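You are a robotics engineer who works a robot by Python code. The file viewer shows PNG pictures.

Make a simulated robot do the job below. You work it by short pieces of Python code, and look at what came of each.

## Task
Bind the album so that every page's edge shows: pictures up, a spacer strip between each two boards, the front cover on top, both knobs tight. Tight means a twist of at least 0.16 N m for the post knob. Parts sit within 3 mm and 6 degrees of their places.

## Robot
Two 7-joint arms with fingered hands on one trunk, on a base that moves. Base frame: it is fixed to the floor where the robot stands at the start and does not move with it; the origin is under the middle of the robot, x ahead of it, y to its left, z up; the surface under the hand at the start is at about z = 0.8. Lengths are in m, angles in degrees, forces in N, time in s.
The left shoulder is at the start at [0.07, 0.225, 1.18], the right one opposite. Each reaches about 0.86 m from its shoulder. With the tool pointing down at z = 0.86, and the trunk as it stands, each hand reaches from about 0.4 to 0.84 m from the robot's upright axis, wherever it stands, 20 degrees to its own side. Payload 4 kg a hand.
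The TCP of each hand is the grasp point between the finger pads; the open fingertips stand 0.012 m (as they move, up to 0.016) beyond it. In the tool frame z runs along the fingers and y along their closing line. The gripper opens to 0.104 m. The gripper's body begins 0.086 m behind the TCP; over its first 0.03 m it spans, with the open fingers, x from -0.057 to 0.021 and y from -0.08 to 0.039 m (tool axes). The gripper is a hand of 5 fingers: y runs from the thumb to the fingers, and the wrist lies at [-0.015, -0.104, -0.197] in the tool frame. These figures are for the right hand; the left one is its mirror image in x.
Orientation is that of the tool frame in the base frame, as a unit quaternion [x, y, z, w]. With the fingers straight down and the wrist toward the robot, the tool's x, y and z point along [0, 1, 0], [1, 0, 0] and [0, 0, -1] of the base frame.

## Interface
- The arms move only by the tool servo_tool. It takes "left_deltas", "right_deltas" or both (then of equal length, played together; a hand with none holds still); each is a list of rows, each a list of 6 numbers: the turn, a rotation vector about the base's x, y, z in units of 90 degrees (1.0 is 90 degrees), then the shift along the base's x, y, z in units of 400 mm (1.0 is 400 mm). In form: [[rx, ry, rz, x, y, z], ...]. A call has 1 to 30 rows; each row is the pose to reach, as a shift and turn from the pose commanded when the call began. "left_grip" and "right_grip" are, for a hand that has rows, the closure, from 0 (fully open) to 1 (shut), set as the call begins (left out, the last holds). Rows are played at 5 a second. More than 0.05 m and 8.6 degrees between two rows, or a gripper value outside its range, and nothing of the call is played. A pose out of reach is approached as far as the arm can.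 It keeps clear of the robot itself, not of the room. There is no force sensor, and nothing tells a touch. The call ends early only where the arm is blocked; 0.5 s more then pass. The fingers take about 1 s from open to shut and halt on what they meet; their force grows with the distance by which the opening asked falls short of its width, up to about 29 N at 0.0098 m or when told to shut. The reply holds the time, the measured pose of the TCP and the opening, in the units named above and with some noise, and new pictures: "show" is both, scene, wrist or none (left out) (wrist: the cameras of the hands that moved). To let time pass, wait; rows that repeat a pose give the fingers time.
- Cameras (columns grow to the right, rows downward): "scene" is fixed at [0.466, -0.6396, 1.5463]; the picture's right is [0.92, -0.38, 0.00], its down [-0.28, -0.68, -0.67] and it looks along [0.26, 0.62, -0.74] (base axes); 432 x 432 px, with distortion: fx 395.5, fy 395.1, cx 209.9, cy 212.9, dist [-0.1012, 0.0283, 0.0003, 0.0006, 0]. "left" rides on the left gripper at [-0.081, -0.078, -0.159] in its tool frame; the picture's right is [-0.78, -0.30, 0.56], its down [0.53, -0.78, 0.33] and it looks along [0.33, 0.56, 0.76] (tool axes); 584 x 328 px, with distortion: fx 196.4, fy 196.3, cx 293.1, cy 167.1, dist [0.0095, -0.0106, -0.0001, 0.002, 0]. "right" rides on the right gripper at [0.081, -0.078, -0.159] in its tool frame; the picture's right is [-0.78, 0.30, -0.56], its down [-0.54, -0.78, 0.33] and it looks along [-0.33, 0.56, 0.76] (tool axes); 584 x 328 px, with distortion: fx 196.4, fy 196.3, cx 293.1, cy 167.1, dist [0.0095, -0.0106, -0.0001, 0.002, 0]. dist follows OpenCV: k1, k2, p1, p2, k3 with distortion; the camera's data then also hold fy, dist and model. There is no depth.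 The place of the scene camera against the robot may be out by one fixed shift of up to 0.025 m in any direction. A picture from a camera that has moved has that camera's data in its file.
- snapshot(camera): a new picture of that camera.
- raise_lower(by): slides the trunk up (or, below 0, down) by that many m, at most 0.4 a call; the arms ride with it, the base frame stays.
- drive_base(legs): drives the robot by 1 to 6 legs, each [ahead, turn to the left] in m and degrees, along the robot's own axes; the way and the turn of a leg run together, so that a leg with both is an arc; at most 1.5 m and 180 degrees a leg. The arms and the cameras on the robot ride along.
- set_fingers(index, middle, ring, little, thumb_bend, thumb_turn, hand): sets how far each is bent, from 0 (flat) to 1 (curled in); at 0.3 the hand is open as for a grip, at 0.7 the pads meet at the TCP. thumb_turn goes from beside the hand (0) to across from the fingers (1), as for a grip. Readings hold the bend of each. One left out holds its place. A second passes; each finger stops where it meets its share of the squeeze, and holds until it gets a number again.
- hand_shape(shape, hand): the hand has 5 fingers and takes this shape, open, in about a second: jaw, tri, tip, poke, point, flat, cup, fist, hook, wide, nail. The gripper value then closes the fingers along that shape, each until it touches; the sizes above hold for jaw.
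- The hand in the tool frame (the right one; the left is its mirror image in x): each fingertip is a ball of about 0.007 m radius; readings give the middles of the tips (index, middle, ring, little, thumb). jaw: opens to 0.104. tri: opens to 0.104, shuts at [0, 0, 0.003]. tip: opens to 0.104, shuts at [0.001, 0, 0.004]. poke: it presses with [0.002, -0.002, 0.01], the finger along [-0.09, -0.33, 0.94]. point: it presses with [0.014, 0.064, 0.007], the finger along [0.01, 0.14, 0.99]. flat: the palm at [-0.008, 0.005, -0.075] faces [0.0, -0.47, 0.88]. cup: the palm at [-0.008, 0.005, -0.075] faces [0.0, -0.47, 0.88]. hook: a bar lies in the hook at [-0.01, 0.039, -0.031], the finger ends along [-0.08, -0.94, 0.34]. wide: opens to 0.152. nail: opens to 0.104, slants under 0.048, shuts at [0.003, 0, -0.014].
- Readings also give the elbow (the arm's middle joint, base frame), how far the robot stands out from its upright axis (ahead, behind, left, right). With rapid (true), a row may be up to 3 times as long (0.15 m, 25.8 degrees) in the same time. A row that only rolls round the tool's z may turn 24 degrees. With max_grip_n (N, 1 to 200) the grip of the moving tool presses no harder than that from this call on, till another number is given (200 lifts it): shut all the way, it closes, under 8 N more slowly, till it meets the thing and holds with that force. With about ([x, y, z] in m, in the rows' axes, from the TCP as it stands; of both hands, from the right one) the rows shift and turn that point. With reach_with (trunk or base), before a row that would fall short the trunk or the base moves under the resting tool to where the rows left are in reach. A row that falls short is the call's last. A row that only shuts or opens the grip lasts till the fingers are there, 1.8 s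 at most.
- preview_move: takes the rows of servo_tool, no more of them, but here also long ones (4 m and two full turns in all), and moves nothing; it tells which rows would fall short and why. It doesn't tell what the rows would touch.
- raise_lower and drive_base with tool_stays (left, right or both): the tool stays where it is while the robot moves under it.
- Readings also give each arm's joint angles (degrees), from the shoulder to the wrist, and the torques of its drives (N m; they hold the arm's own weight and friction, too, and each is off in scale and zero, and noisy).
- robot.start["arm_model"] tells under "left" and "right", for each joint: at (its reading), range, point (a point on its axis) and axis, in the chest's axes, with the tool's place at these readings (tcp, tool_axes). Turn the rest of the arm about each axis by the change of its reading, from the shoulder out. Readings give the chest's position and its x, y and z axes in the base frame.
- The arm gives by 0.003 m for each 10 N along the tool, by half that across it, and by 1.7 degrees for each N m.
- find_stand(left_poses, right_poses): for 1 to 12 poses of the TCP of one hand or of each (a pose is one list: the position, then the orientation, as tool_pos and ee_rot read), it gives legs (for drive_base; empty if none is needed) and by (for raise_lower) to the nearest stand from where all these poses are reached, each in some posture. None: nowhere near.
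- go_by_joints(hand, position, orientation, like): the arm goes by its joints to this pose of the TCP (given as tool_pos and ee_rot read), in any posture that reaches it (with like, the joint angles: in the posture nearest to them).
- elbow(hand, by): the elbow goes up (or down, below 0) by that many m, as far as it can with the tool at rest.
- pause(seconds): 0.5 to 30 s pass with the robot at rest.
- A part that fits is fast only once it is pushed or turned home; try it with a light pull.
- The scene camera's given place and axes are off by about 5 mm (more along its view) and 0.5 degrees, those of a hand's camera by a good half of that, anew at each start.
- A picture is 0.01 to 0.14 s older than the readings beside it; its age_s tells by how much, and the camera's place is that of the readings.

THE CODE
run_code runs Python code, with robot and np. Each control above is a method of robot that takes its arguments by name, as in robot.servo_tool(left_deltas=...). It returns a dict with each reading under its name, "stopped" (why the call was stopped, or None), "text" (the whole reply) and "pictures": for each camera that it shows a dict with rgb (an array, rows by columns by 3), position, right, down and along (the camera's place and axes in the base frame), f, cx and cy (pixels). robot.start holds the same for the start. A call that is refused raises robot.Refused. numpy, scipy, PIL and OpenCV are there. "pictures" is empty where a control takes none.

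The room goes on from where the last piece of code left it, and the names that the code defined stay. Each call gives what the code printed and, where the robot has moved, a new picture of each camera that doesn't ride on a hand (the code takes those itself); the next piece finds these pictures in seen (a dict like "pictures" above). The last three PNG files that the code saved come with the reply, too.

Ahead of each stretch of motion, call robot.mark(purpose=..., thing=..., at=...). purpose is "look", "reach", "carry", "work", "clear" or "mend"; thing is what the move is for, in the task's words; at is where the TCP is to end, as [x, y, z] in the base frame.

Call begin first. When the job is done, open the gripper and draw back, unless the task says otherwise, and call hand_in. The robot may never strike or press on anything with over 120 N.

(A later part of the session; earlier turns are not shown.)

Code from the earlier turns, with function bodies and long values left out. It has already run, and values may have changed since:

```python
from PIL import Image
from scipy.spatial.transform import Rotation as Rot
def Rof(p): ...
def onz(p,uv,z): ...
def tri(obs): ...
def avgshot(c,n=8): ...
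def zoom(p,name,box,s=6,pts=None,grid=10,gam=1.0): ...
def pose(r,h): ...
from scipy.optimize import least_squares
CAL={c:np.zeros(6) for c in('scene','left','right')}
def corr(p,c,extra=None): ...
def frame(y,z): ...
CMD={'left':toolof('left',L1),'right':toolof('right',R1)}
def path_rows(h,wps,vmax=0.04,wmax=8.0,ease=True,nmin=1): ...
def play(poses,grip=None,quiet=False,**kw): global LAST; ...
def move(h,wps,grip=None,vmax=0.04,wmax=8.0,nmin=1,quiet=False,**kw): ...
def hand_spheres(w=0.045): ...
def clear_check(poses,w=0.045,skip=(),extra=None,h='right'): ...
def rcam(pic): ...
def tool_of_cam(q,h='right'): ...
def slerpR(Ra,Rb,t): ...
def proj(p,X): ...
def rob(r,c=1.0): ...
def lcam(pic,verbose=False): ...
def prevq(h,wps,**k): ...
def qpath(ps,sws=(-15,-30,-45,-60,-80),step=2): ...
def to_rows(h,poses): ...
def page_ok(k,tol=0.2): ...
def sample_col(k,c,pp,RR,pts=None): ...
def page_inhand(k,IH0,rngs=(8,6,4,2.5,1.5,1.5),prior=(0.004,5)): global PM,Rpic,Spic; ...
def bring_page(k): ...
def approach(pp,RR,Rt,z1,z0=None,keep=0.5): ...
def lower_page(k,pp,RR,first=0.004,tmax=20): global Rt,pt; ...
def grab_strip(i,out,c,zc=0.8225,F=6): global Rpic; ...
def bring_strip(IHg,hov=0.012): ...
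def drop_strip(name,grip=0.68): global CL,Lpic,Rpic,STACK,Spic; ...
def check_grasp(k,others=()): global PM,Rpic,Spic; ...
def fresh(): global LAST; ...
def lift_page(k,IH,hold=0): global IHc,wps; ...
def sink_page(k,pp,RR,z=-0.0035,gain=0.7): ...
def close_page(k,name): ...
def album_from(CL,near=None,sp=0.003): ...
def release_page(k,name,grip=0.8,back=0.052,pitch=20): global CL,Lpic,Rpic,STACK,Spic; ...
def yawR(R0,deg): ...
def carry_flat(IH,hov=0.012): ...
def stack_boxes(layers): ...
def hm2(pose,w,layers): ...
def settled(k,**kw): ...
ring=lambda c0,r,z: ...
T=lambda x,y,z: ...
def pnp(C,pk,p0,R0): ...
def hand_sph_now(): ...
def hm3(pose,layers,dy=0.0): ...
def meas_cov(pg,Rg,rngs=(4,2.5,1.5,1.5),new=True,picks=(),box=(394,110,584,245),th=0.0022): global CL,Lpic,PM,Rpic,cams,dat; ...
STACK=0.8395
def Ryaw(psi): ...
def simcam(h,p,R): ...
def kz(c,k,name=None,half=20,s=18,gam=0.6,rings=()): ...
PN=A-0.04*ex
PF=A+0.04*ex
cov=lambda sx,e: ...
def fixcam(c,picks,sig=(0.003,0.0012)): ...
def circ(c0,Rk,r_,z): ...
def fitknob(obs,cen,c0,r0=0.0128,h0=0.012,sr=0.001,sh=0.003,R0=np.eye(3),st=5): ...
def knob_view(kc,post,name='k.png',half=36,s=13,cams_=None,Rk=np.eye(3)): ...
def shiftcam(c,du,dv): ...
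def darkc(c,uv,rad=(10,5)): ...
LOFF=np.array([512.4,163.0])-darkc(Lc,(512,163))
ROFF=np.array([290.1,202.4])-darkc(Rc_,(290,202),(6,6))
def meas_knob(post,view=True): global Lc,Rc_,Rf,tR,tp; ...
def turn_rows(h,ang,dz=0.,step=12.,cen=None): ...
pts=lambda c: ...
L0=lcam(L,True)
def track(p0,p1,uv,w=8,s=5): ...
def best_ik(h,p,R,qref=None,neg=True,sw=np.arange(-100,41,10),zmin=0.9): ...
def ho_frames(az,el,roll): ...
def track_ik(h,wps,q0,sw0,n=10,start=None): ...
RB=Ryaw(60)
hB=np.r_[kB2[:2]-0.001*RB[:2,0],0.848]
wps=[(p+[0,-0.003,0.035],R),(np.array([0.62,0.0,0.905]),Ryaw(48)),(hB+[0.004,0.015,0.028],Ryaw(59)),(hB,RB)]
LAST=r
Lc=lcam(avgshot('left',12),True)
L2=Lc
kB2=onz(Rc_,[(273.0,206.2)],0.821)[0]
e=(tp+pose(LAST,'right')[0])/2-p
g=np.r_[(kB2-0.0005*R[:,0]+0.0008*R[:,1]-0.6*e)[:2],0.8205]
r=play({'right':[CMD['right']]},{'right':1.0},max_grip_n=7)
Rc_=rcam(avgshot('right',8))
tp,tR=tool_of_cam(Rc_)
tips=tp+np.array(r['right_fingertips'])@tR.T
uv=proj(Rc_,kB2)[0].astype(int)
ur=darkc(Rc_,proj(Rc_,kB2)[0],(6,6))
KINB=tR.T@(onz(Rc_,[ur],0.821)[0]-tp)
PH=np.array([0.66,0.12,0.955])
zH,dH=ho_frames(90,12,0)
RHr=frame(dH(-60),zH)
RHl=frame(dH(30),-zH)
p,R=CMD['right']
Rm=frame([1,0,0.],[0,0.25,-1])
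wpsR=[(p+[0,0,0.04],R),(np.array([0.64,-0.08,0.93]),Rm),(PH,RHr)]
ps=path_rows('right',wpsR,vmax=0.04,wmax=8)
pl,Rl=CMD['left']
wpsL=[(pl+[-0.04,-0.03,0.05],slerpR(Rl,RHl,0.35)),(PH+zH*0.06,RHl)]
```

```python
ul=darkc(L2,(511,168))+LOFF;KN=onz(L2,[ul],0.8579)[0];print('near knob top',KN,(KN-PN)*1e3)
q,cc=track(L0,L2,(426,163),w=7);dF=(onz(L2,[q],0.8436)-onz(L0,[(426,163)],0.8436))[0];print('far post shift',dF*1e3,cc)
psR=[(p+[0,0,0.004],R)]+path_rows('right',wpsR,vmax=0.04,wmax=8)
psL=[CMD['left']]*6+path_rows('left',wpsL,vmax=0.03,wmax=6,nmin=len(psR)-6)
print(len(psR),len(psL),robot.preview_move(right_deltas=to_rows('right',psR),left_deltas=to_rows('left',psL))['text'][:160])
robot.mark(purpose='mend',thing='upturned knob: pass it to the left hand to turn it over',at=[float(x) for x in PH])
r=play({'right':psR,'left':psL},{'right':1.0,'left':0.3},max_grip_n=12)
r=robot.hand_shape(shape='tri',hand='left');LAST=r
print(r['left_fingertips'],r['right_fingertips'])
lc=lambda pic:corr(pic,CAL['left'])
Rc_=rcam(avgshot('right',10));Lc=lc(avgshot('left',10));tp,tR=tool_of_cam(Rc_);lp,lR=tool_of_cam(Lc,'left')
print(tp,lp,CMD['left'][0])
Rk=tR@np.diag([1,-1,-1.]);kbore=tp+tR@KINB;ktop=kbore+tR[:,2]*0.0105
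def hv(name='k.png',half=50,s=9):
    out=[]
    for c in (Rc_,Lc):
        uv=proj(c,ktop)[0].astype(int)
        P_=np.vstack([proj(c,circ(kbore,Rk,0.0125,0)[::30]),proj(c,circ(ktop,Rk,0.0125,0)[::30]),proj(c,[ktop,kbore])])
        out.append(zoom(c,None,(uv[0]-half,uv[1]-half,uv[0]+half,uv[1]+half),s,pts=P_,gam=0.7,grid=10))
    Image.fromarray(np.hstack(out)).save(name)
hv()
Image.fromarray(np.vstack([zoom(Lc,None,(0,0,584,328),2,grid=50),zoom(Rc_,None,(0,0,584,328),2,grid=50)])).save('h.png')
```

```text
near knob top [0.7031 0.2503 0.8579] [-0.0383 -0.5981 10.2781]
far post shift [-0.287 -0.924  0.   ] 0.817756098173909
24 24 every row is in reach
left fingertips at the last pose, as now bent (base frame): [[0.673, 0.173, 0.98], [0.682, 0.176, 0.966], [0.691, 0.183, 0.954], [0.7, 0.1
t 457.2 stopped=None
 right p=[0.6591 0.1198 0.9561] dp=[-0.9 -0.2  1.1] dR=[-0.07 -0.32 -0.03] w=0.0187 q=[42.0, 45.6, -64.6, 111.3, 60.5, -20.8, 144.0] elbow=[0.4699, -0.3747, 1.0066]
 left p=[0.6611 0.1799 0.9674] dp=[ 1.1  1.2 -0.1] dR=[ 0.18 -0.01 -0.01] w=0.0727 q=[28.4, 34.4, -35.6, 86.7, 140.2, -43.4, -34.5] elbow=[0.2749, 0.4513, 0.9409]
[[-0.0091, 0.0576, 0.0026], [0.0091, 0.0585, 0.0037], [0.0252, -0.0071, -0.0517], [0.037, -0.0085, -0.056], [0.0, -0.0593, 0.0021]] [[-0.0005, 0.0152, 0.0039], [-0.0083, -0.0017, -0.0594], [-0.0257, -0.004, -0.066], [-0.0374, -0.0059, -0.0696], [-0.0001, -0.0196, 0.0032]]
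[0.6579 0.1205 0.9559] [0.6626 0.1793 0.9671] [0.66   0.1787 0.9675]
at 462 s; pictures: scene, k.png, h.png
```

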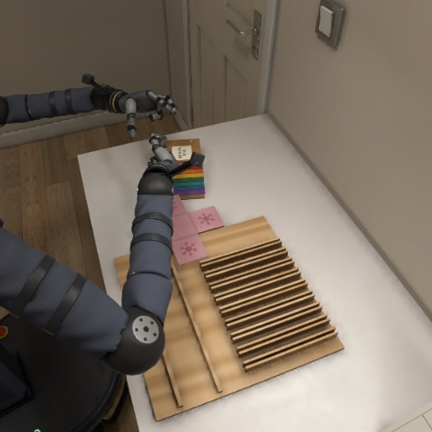

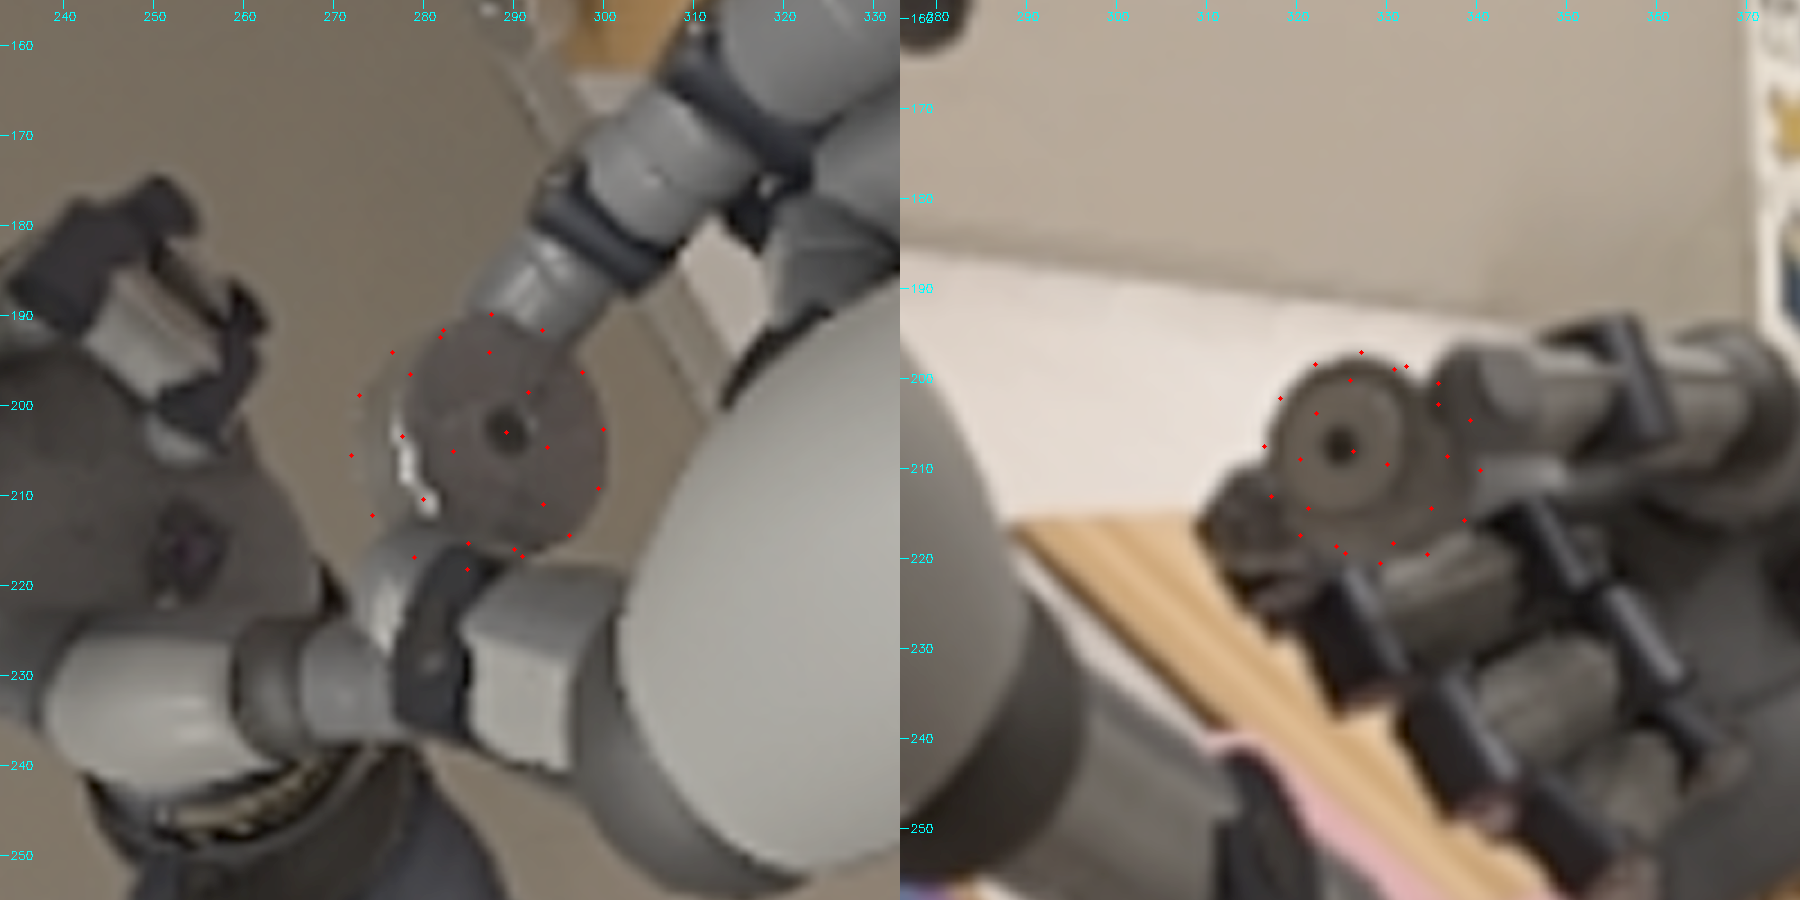

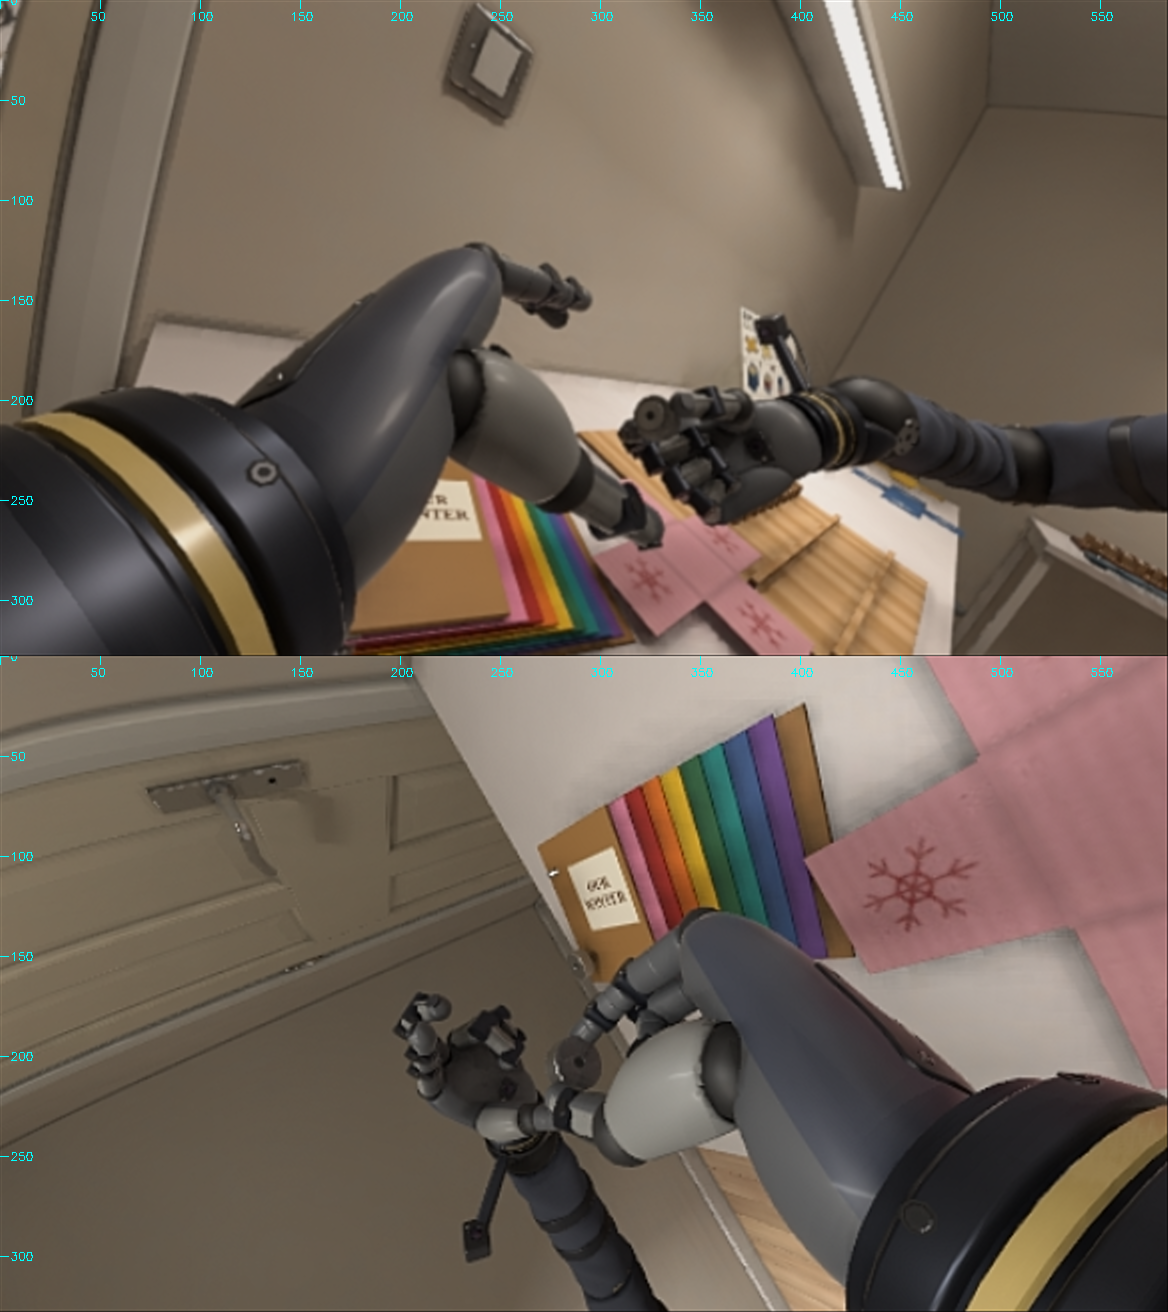

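```python
Rc_=rcam(avgshot('right',20));Lc=lc(avgshot('left',24))
a=zoom(Lc,None,(306,188,350,232),20,gam=0.6,grid=5)
uv=proj(Rc_,KN-[0,0,0.008])[0].astype(int);print(uv)
b=zoom(Rc_,None,(uv[0]-22,uv[1]-22,uv[0]+22,uv[1]+22),20,gam=0.6,grid=5)
P_=np.vstack([proj(Lc,circ(ktop,Rk,0.0125,0)[::15]),proj(Lc,circ(ktop+tR[:,2]*0.003,Rk,0.008,0)[::15]),proj(Lc,circ(kbore,Rk,0.0125,0)[::15])])
c_=zoom(Lc,None,(306,188,350,232),20,gam=0.6,grid=5,pts=P_)
P_=np.vstack([proj(Rc_,circ(KN,np.eye(3),0.0125,z)[::15]) for z in (0,-0.0105)]+[proj(Rc_,circ(KN,np.eye(3),0.008,-0.0135)[::15]),proj(Rc_,KN*[1,1,0]+[0,0,STACK])])
d_=zoom(Rc_,None,(uv[0]-22,uv[1]-22,uv[0]+22,uv[1]+22),20,gam=0.6,grid=5,pts=P_)
Image.fromarray(np.vstack([np.hstack([a,b]),np.hstack([c_,d_])])).save('k.png')
print(Rc_['position'],Lc['position'])
```

```text
[291 153]
[ 0.6875 -0.0505  1.026 ] [0.5574 0.3257 1.0246]
at 472 s; pictures: k.png
```

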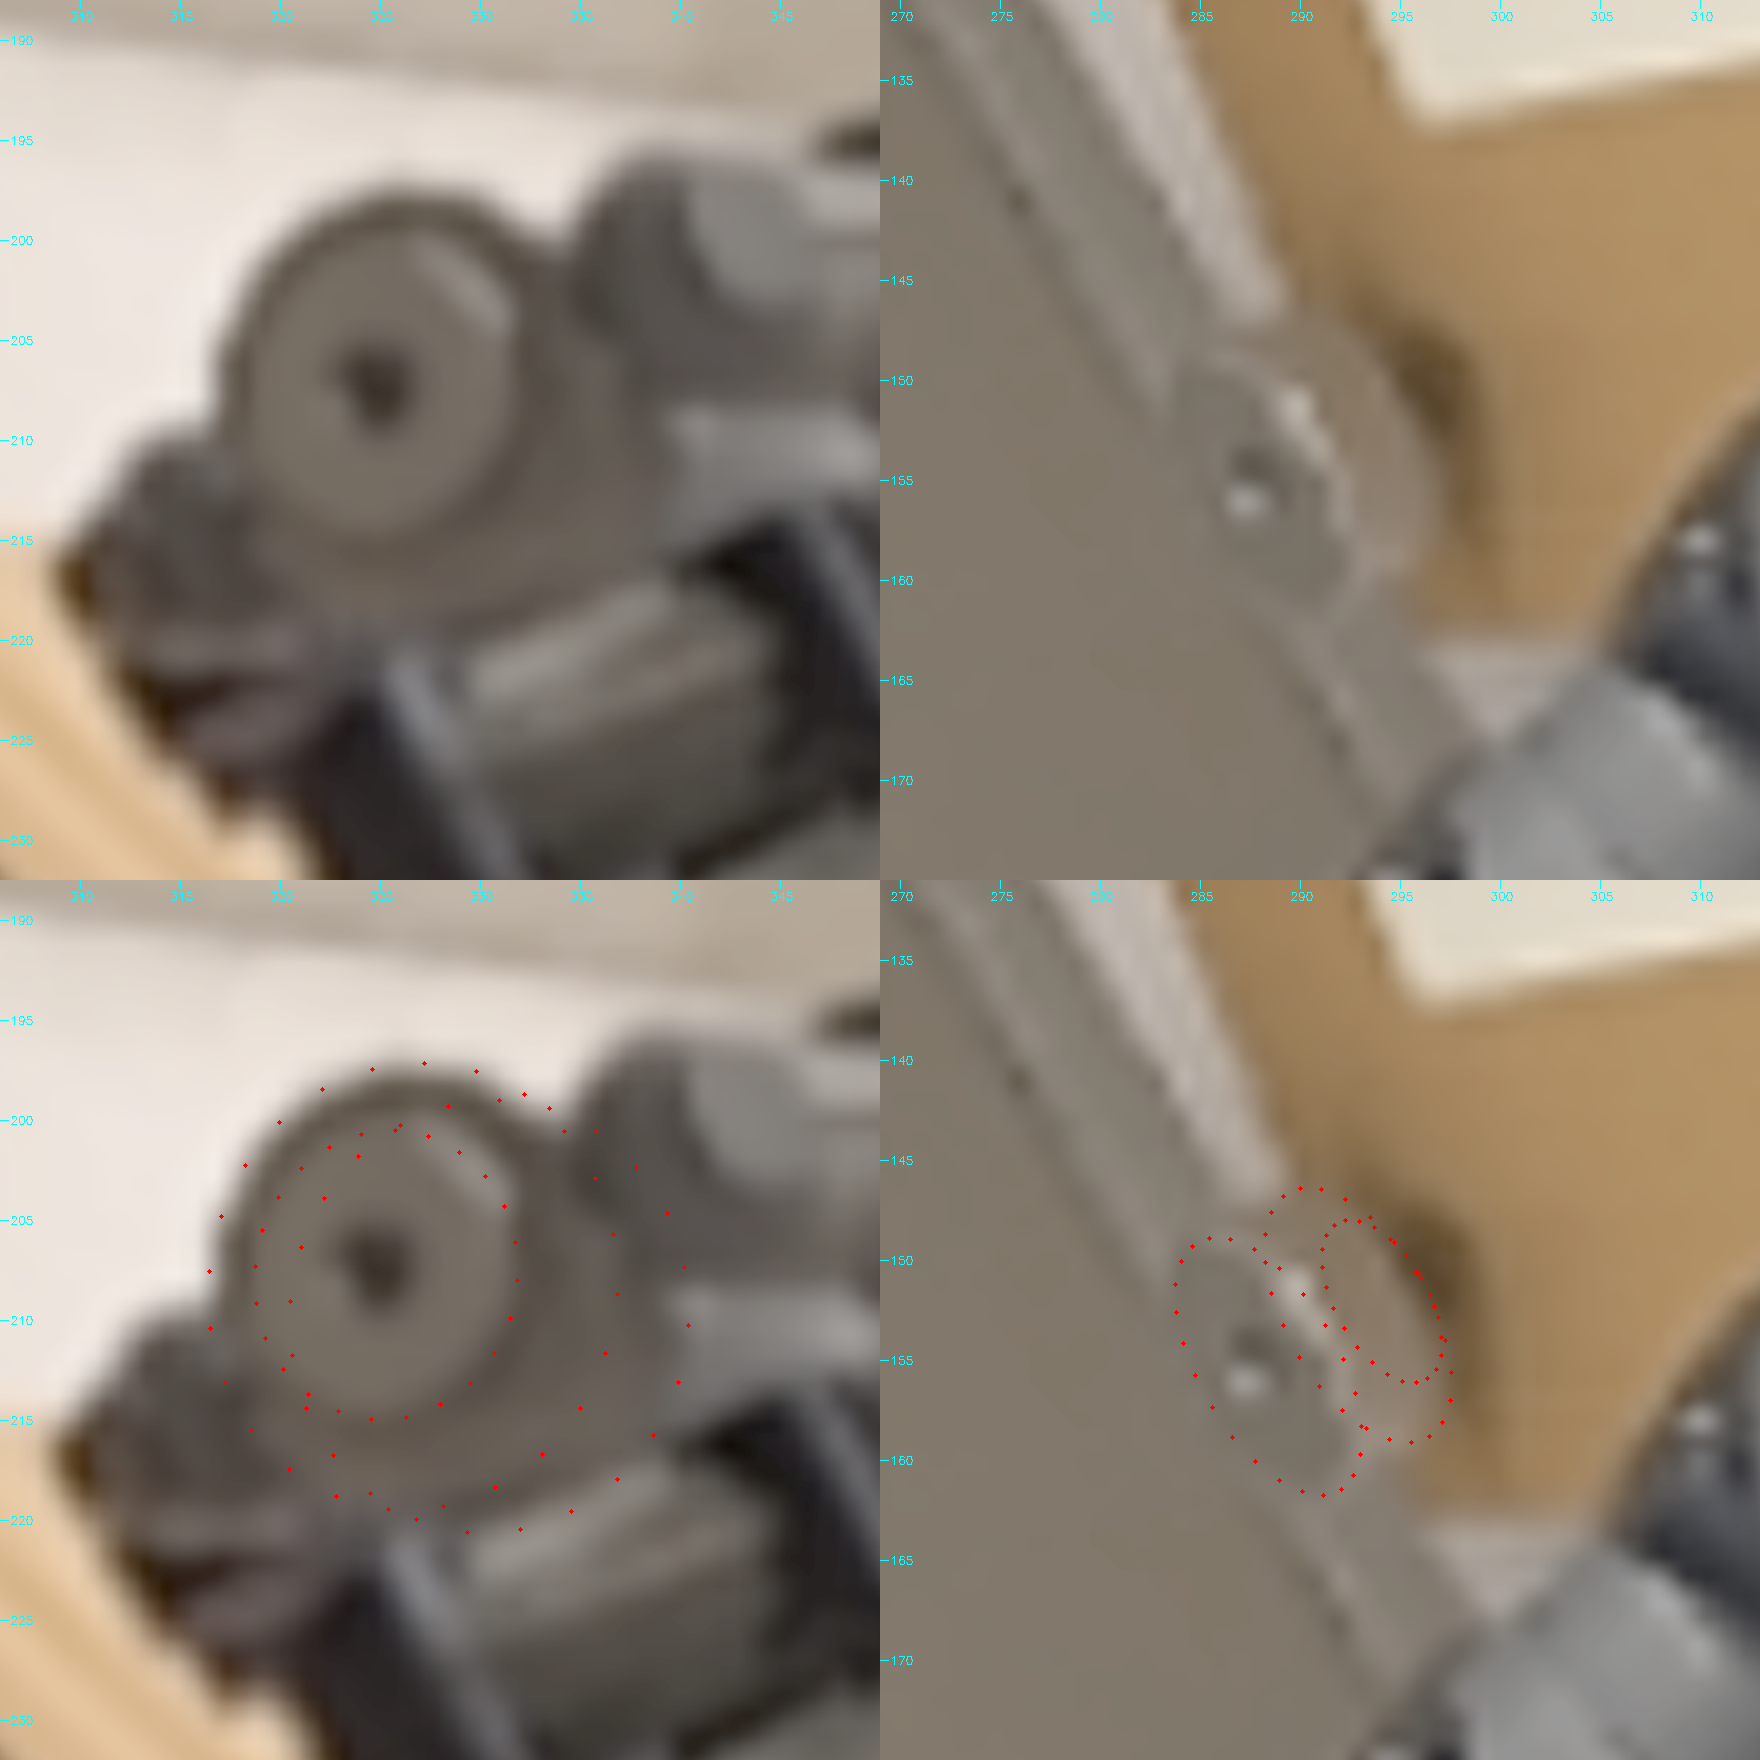

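```python
PN=np.r_[KN[:2],0.8476];PF0=PF.copy();PF=PF0+np.r_[dF[:2],0];print(PN,PF,np.linalg.norm(PF-PN))
Rg=Ryaw(70);hF=np.r_[PF[:2],0.8476+0.0135+0.008]
Rm=frame([1,0,0.],[0,0.15,-1])
wpsR=[(np.array([0.73,0.15,0.925]),Rm),(hF+[-0.006,-0.012,0.02],Ryaw(62)),(hF,Rg)]
wpsL=[(np.array([0.71,0.30,0.97]),slerpR(RHl,Rl,0.45)),(pl,Rl)]
psR=path_rows('right',wpsR,vmax=0.035,wmax=8);psL=path_rows('left',wpsL,vmax=0.035,wmax=7)
psR=[CMD['right']]*1+psR
def hh_clear(psR,psL,wr=0.025,wl=0.03):
    n=max(len(psR),len(psL));a=psR+[psR[-1]]*(n-len(psR));b=psL+[psL[-1]]*(n-len(psL));SR=hand_spheres(wr);SL=hand_spheres(wl)*[-1,1,1,1];out=[]
    for (p1,R1),(p2,R2) in zip(a,b):
        X1=p1+SR[:,:3]@R1.T;X2=p2+SL[:,:3]@R2.T
        out.append((np.linalg.norm(X1[:,None]-X2[None],axis=2)-SR[:,3][:,None]-SL[:,3][None]).min())
    return np.round(out,3)
print(len(psR),len(psL),hh_clear(psR,psL,wl=0.06))
print(hh_clear([(hF-[0,0,0.011],Ryaw(a_)) for a_ in (70,50,30,20)],[(pl,Rl)],wr=0.055))
clear_check(psR,0.025)
n=max(len(psR),len(psL));pad=lambda v:v+[v[-1]]*(n-len(v))
print(robot.preview_move(right_deltas=to_rows('right',pad(psR)),left_deltas=to_rows('left',pad(psL)))['text'][:100]);qpath(psR,sws=(-45,-60,-80),step=3)
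```

```text
[0.7031 0.2503 0.8476] [0.7792 0.226  0.8476] 0.07986101090196254
25 11 [0.054 0.079 0.106 0.13  0.151 0.158 0.164 0.171 0.179 0.188 0.19  0.186 0.18  0.174 0.167 0.154 0.14  0.126 0.112 0.1   0.088 0.078 0.068 0.06  0.056]
[0.053 0.054 0.064 0.069]
clear {'pFt': (0.016, 24), 'layer4': (0.037, 24), 'layer5': (0.033, 24), 'layer6': (0.029, 24), 'layer7': (0.025, 24), 'layer8': (0.021, 24), 'layer9': (0.018, 24)}
every row is in reach
left fingertips at the last pose, as now bent (base frame): [[0.841, 0.314, 0.
1 -45: [22, 33, -37, 111, 65, -40, 124] | -60: [33, 41, -52, 111, 65, -28, 134] | -80: [53, 48, -79, 111, 52, -14, 159]
4 -45: [30, 31, -38, 108, 60, -54, 116] | -60: [41, 39, -53, 108, 63, -43, 124] | -80: [60, 46, -79, 108, 64, -28, 136]
7 -45: [40, 27, -42, 105, 53, -69, 106] | -60: [50, 34, -56, 105, 58, -59, 113] | -80: [68, 40, -80, 105, 64, -44, 123]
10 -45: [48, 21, -46, 100, 43, -81, 94] | -60: [58, 28, -60, 100, 50, -73, 102] | -80: [74, 33, -81, 100, 59, -60, 112]
13 -45: [53, 14, -50, 95, 30, -91, 80] | -60: [62, 20, -63, 95, 39, -84, 90] | -80: [77, 24, -83, 95, 50, -73, 101]
16 -45: [54, 8, -53, 90, 19, -92, 63] | -60: [63, 13, -66, 90, 29, -87, 73] | -80: [77, 17, -84, 90, 42, -79, 85]
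19 -45: [55, 8, -52, 82, 29, -78, 38] | -60: [64, 13, -65, 82, 38, -72, 47] | -80: [76, 16, -84, 82, 48, -63, 57]
22 -45: [59, 4, -52, 68, 43, -68, 8] | -60: [66, 9, -65, 68, 52, -62, 15] | -80: [77, 12, -84, 68, 65, -52, 22]
25 -45: [63, -2, -52, 48, 58, -62, -23] | -60: [68, 1, -66, 48, 70, -57, -20] | -80: [76, 3, -84, 48, 87, -49, -18]
25 -45: [63, -2, -52, 48, 58, -62, -23] | -60: [68, 1, -66, 48, 70, -57, -20] | -80: [76, 3, -84, 48, 87, -49, -18]
at 474 s; pictures: scene
```

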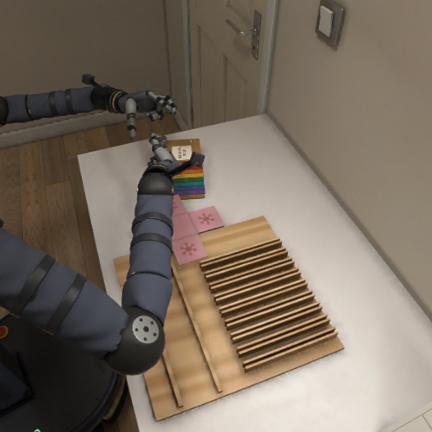

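```python
robot.mark(purpose='carry',thing='second knob to the far post',at=[float(PF[0]),float(PF[1]),0.856])
r=play({'right':psR,'left':psL},{'left':0.8})
print(r['right_fingertips'],r['right_joint torques'])
Rc_=rcam(avgshot('right',12));Lraw=avgshot('left',14);Lc=lc(Lraw);tp,tR=tool_of_cam(Rc_);print(tp)
print(Lc['position'],L2['position'],np.degrees(Rot.from_matrix(Rof(Lc).T@Rof(L2)).as_rotvec()))
for uv in ((511,168),(404,169),(417,187),(480,147),(554,218),(564,251)):
    q,cc=track(L2,Lc,uv,s=6);print(uv,(q-uv).round(2),round(cc,2))
kc=tp+tR@KINB;knob_view(kc,PF,cams_=(Rc_,Lc),half=32,s=14)
zoom(Lc,'l.png',(330,60,584,270),6,gam=0.8,grid=10);
```

```text
t 480.1 stopped=None
 right p=[0.7786 0.2266 0.8685] dp=[-0.6  0.6 -0.6] dR=[0.27 0.19 0.19] w=0.0195 q=[78.4, 3.3, -90.4, 48.4, 93.0, -45.6, -17.9] elbow=[0.5778, -0.1258, 1.1159]
 left p=[0.8097 0.3484 0.9033] dp=[ 2.9  1.1 -2.6] dR=[ 0.09  0.05 -0.09] w=0.0202 q=[45.0, 33.1, -35.7, 61.8, 114.2, -40.3, -71.6] elbow=[0.3431, 0.4598, 0.9928]
[[-0.0005, 0.0152, 0.0039], [-0.0083, -0.0017, -0.0594], [-0.0257, -0.004, -0.066], [-0.0374, -0.0059, -0.0696], [-0.0001, -0.0196, 0.0032]] [21.76, -0.64, 6.08, 0.53, 0.03, 0.76, 0.07]
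[0.7779 0.2252 0.8691]
[0.6348 0.383  0.9714] [0.6334 0.3851 0.9756] [ 0.0984 -0.138   0.0283]
(511, 168) [-2.48 -3.18] 0.98
(404, 169) [-1.05  0.2 ] 0.8
(417, 187) [-1.76 -0.99] 0.99
(480, 147) [-1.98 -2.22] 0.92
(554, 218) [-1.87 -2.84] 0.97
(564, 251) [-1.26 -1.78] 0.98
at 480 s; pictures: scene, k.png, l.png
```

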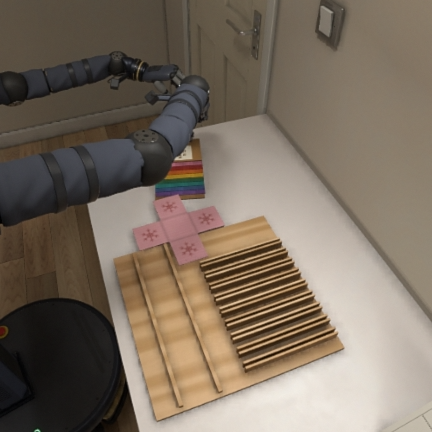

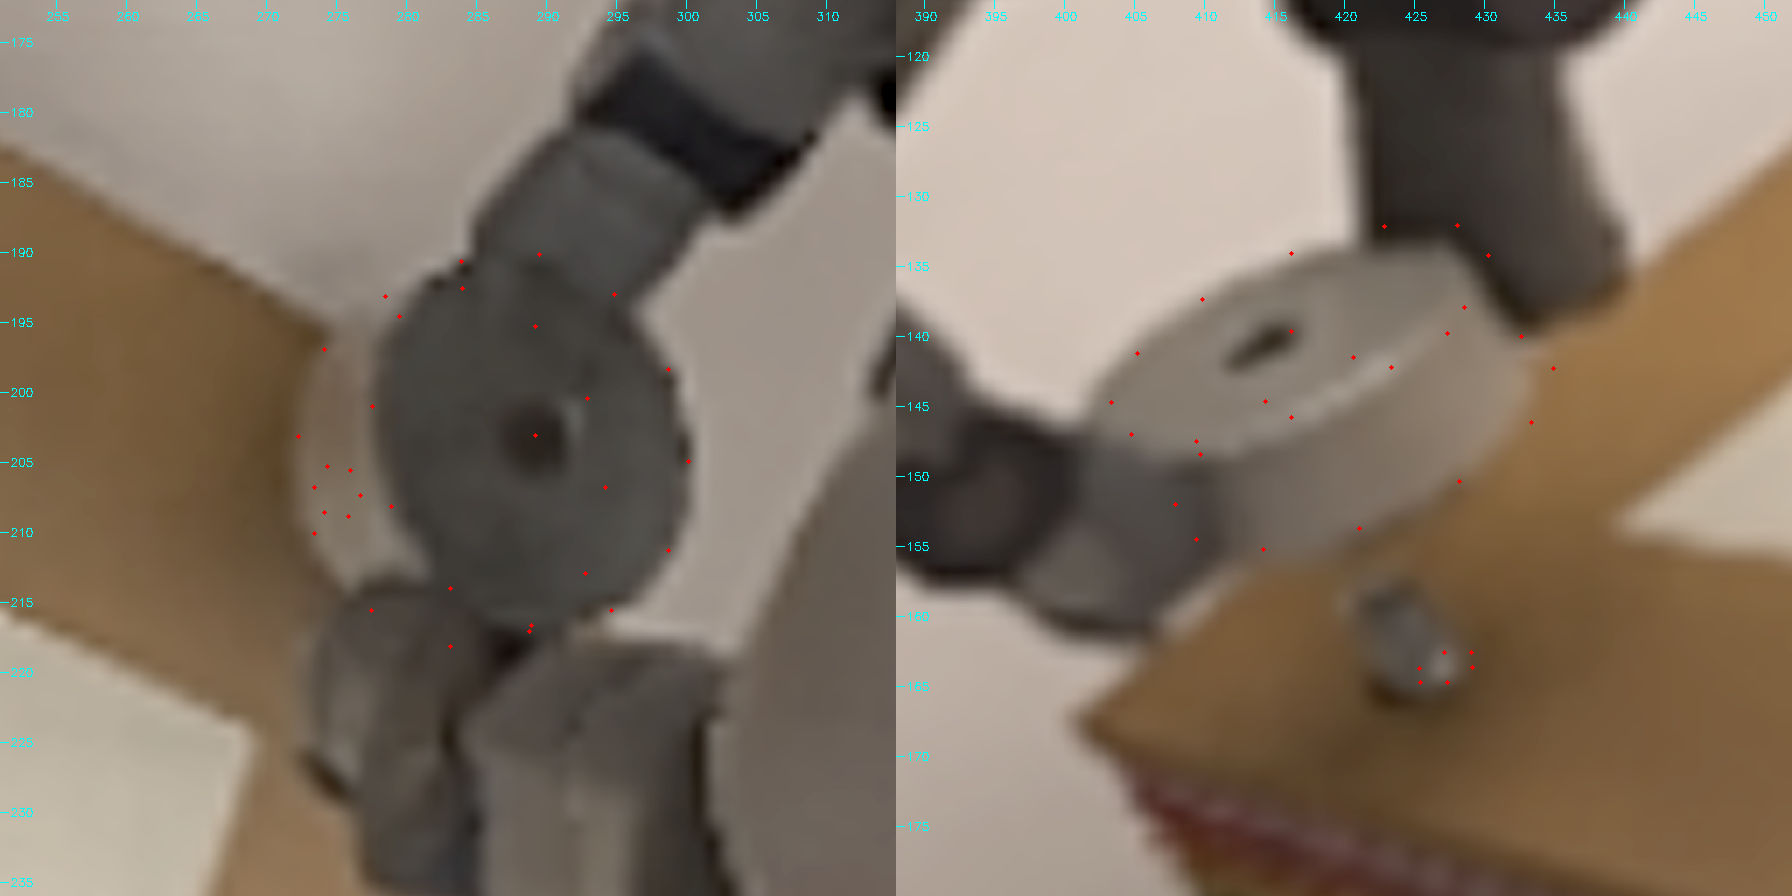

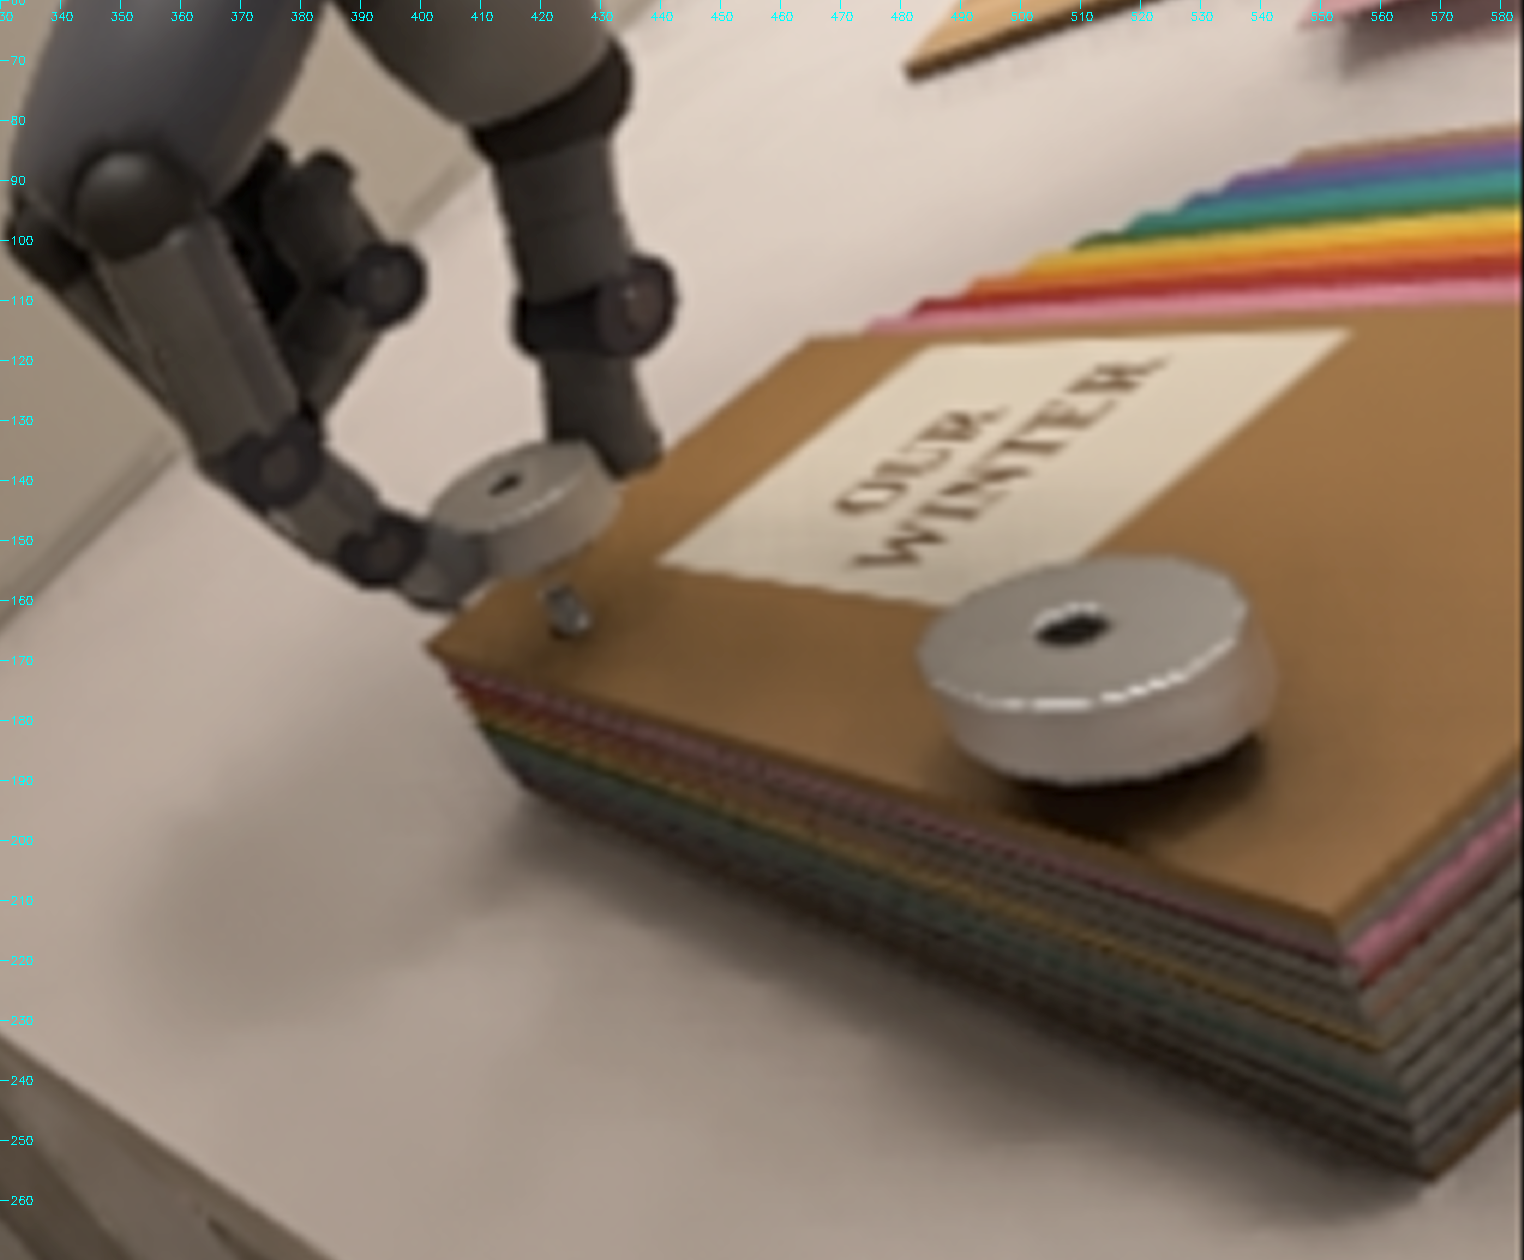

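```python
FEAT=[((511,168),0.8579),((417,187),0.802),((554,218),0.838),((564,251),0.803),((443,155),STACK+0.0003),((486,121),STACK+0.0003),((552,120),STACK+0.0003),((468,119),STACK),((426,163),0.8436),((505,133),STACK+0.0003),((480,147),STACK+0.0003)]
def lcam2(pic,verbose=True):
    c=lc(pic);pk=[]
    for uv,z in FEAT:
        q,cc=track(L2,c,uv,w=6,s=6)
        if cc>0.88: pk.append((onz(L2,[uv],z)[0],q))
    f=lambda x:np.concatenate([rob((proj(corr(c,x),X_)[0]-uv)/0.2) for X_,uv in pk]+[x[:3]/0.003,x[3:]/0.002])
    s=least_squares(f,np.zeros(6),x_scale=0.001)
    if verbose: print('lcam2',len(pk),np.degrees(s.x[:3]).round(2),(s.x[3:]*1e3).round(2),'res',np.abs(s.fun[:-6]).max().round(1))
    return corr(c,s.x)
Lc=lcam2(Lraw);L3=Lc
lab=[onz(L2,[uv],STACK+0.0003)[0] for uv in ((441.0,155.8),(485.8,119.6),(557.3,117.9))];print(lab)
P_=np.vstack([proj(Rc_,lab),proj(Rc_,KN),proj(Rc_,ring(PF,0.002,-0.008)[::2])]);print(P_[:4])
zoom(Rc_,'r.png',(170,110,370,310),6,pts=P_,gam=0.7,grid=10)
a=zoom(Rc_,None,(262,182,308,228),20,gam=0.7,grid=5)
b=zoom(Lc,None,(394,126,440,172),20,gam=0.7,grid=5,pts=np.vstack([proj(Lc,ring(PF,0.002,z)[::2]) for z in (0,-0.008)]))
Image.fromarray(np.hstack([a,b])).save('k.png')
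```

```text
lcam2 10 [-0.07 -0.06  0.14] [-0.04  0.49 -1.28] res 1.0
[array([0.7739, 0.2105, 0.8398]), array([0.7567, 0.1518, 0.8398]), array([0.7036, 0.1686, 0.8398])]
[[269.7434 221.6392]
 [247.4483 291.1225]
 [182.2695 270.1504]
 [208.1734 162.1097]]
at 480 s; pictures: r.png, k.png
```

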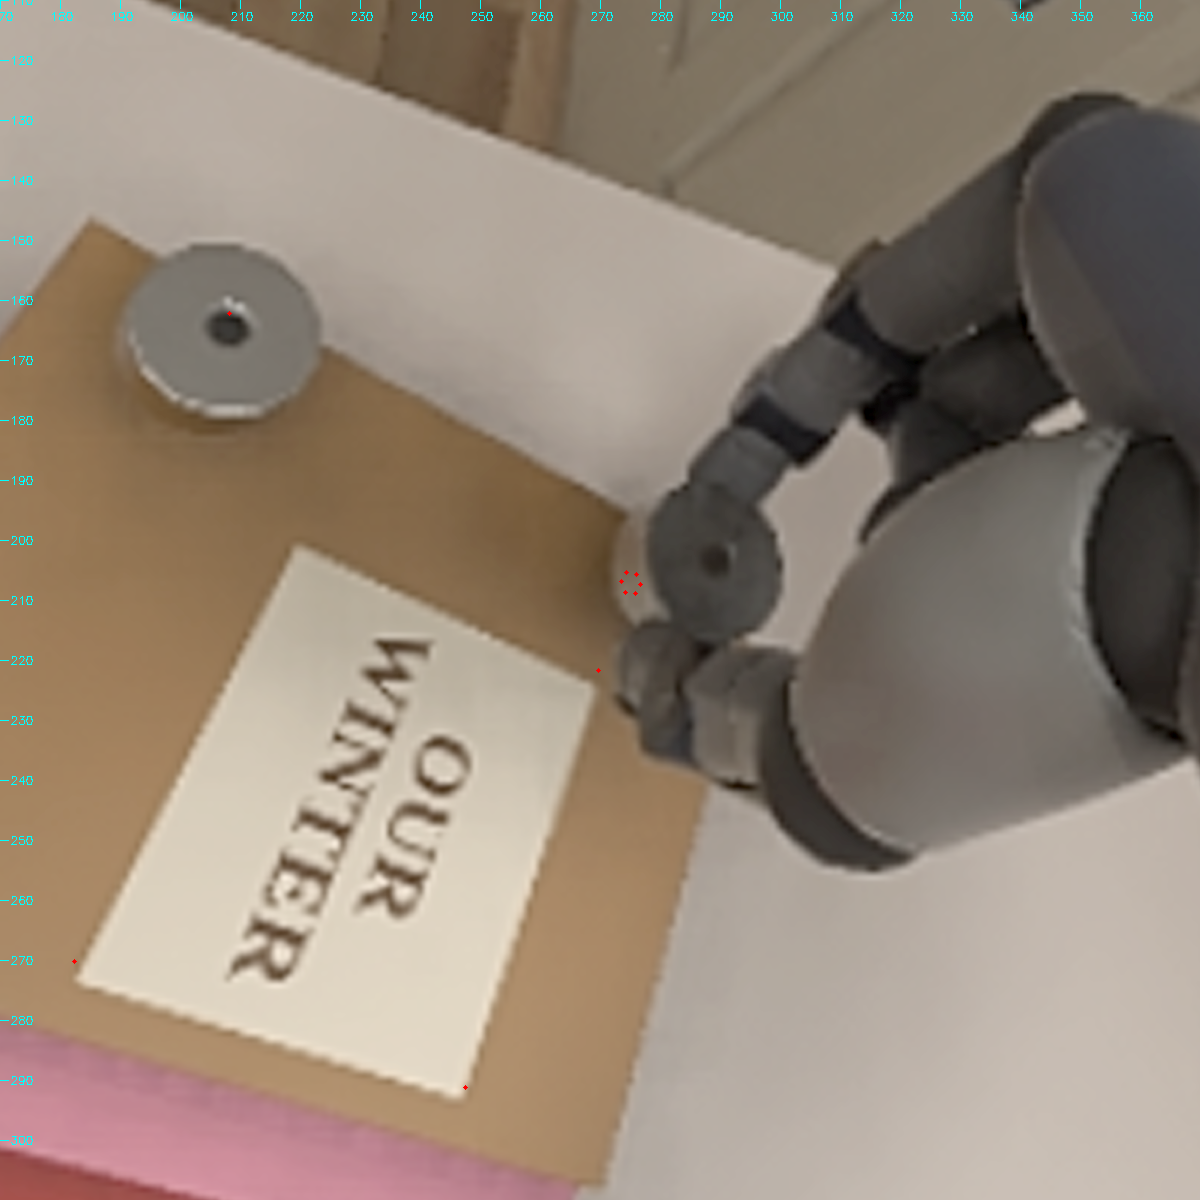

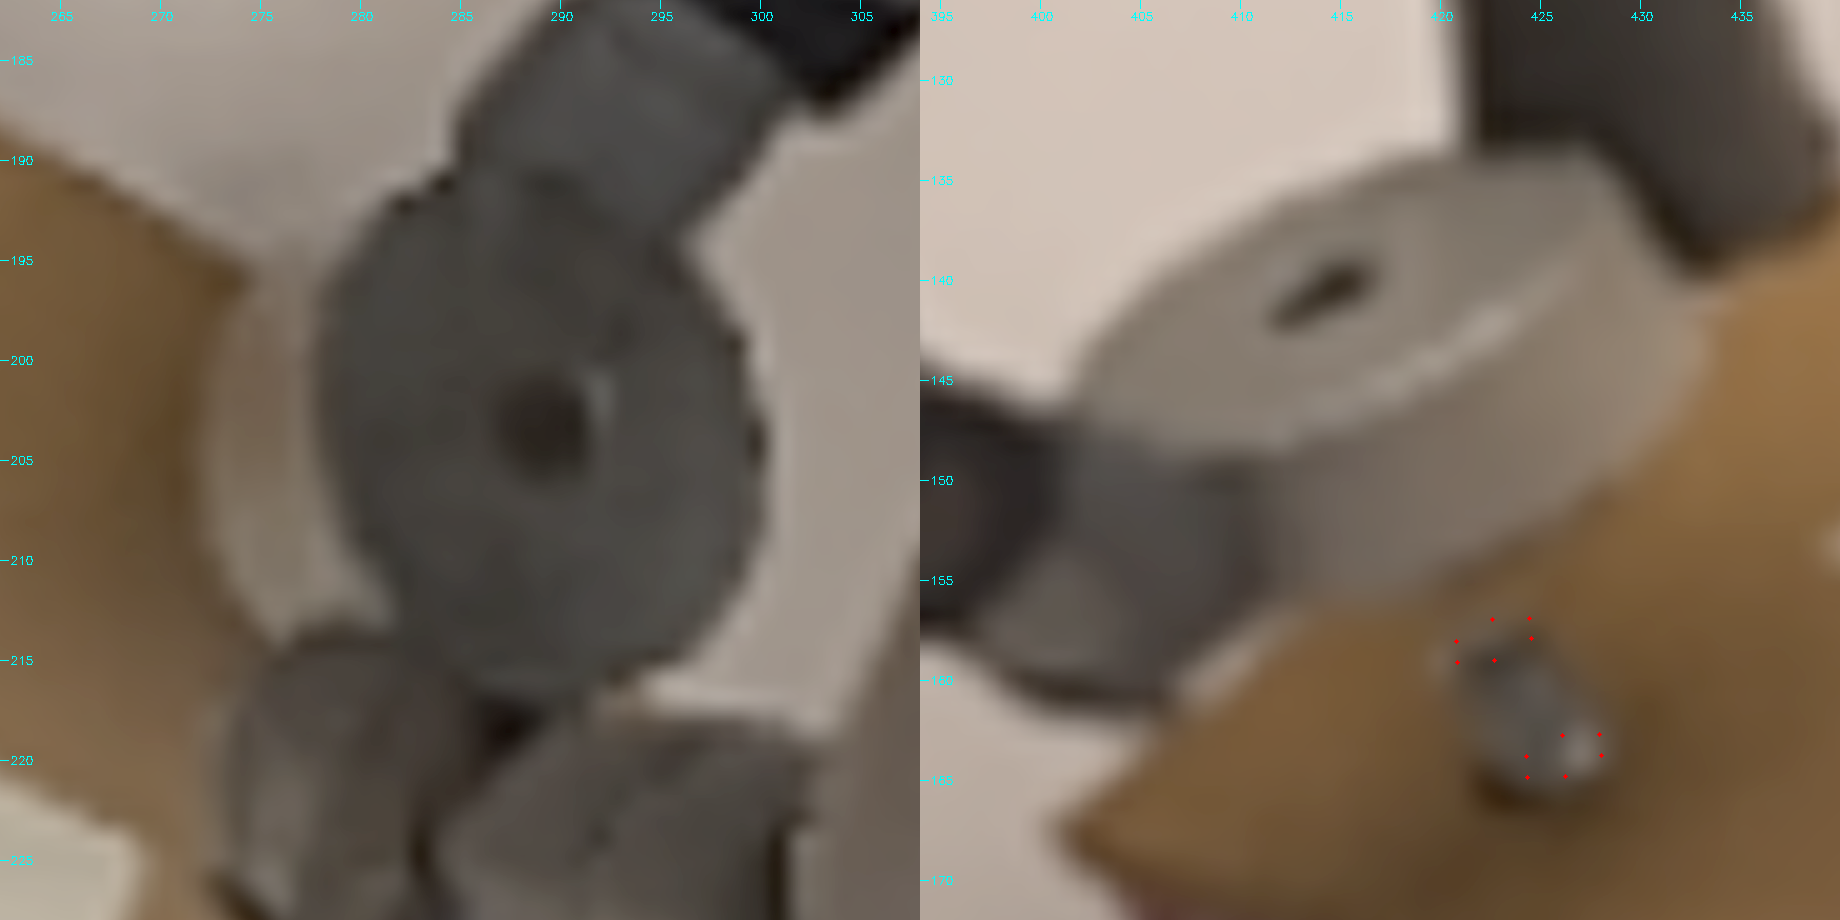

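```python
Rf=shiftcam(Rc_,-0.35,2.4);Lf=shiftcam(Lc,-0.3,0.4)
ur=darkc(Rc_,(289,203),(6,6))+ROFF;ul=darkc(Lc,(414,140.7),(6,4))+[0,-0.25];print(ur,ul)
X,res=tri([(Rf,ur),(Lf,ul)]);print((X-PF)*1e3,res)
obs=[(Lf,'t',[(401.3,145),(404,141),(408,138),(413,135.3),(419,133.4),(409,149.2),(414,147.8),(419,145.2),(424,141.6),(427.5,138)]),(Lf,'b',[(416,156.2),(420,154.8),(425,152.3),(430,148.6),(433.2,144)]),
 (Rf,'t',[(277.6,199),(278,205),(280.3,211),(300.4,206),(299.2,211),(296,215),(299.3,199),(282,192),(288,217)]),(Rf,'b',[(272.0,203),(272.3,208),(273.8,212),(273,198.5)])]
kc,Rk,kr,kh=fitknob(obs,[(Rf,ur),(Lf,ul)],X,r0=0.0125,h0=0.0105,sr=0.0002,sh=0.0004)
kb=kc-Rk[:,2]*0.0135;print('hub bottom - post tip (mm)',((kb-PF)*1e3).round(2))
KIN=tR.T@(kc-tp);RF0=Rc_;print(KIN*1e3)
```

```text
[288.9808 203.195 ] [414.325  140.3814]
[-2.6596 -0.16   23.4592] [array([-0.1 ,  0.03]), array([-0.11, -0.02])]
top [0.777  0.2259 0.8707] tilt [-2.2 -0.7] r 12.61 h 10.23 sd [0.2  0.17 0.2 ] [1.3 1. ] res 1.6
hub bottom - post tip (mm) [-2.05 -0.62  9.54]
[ 1.0717  0.434  -1.5736]
at 480 s; pictures: none, as the robot has not moved
```

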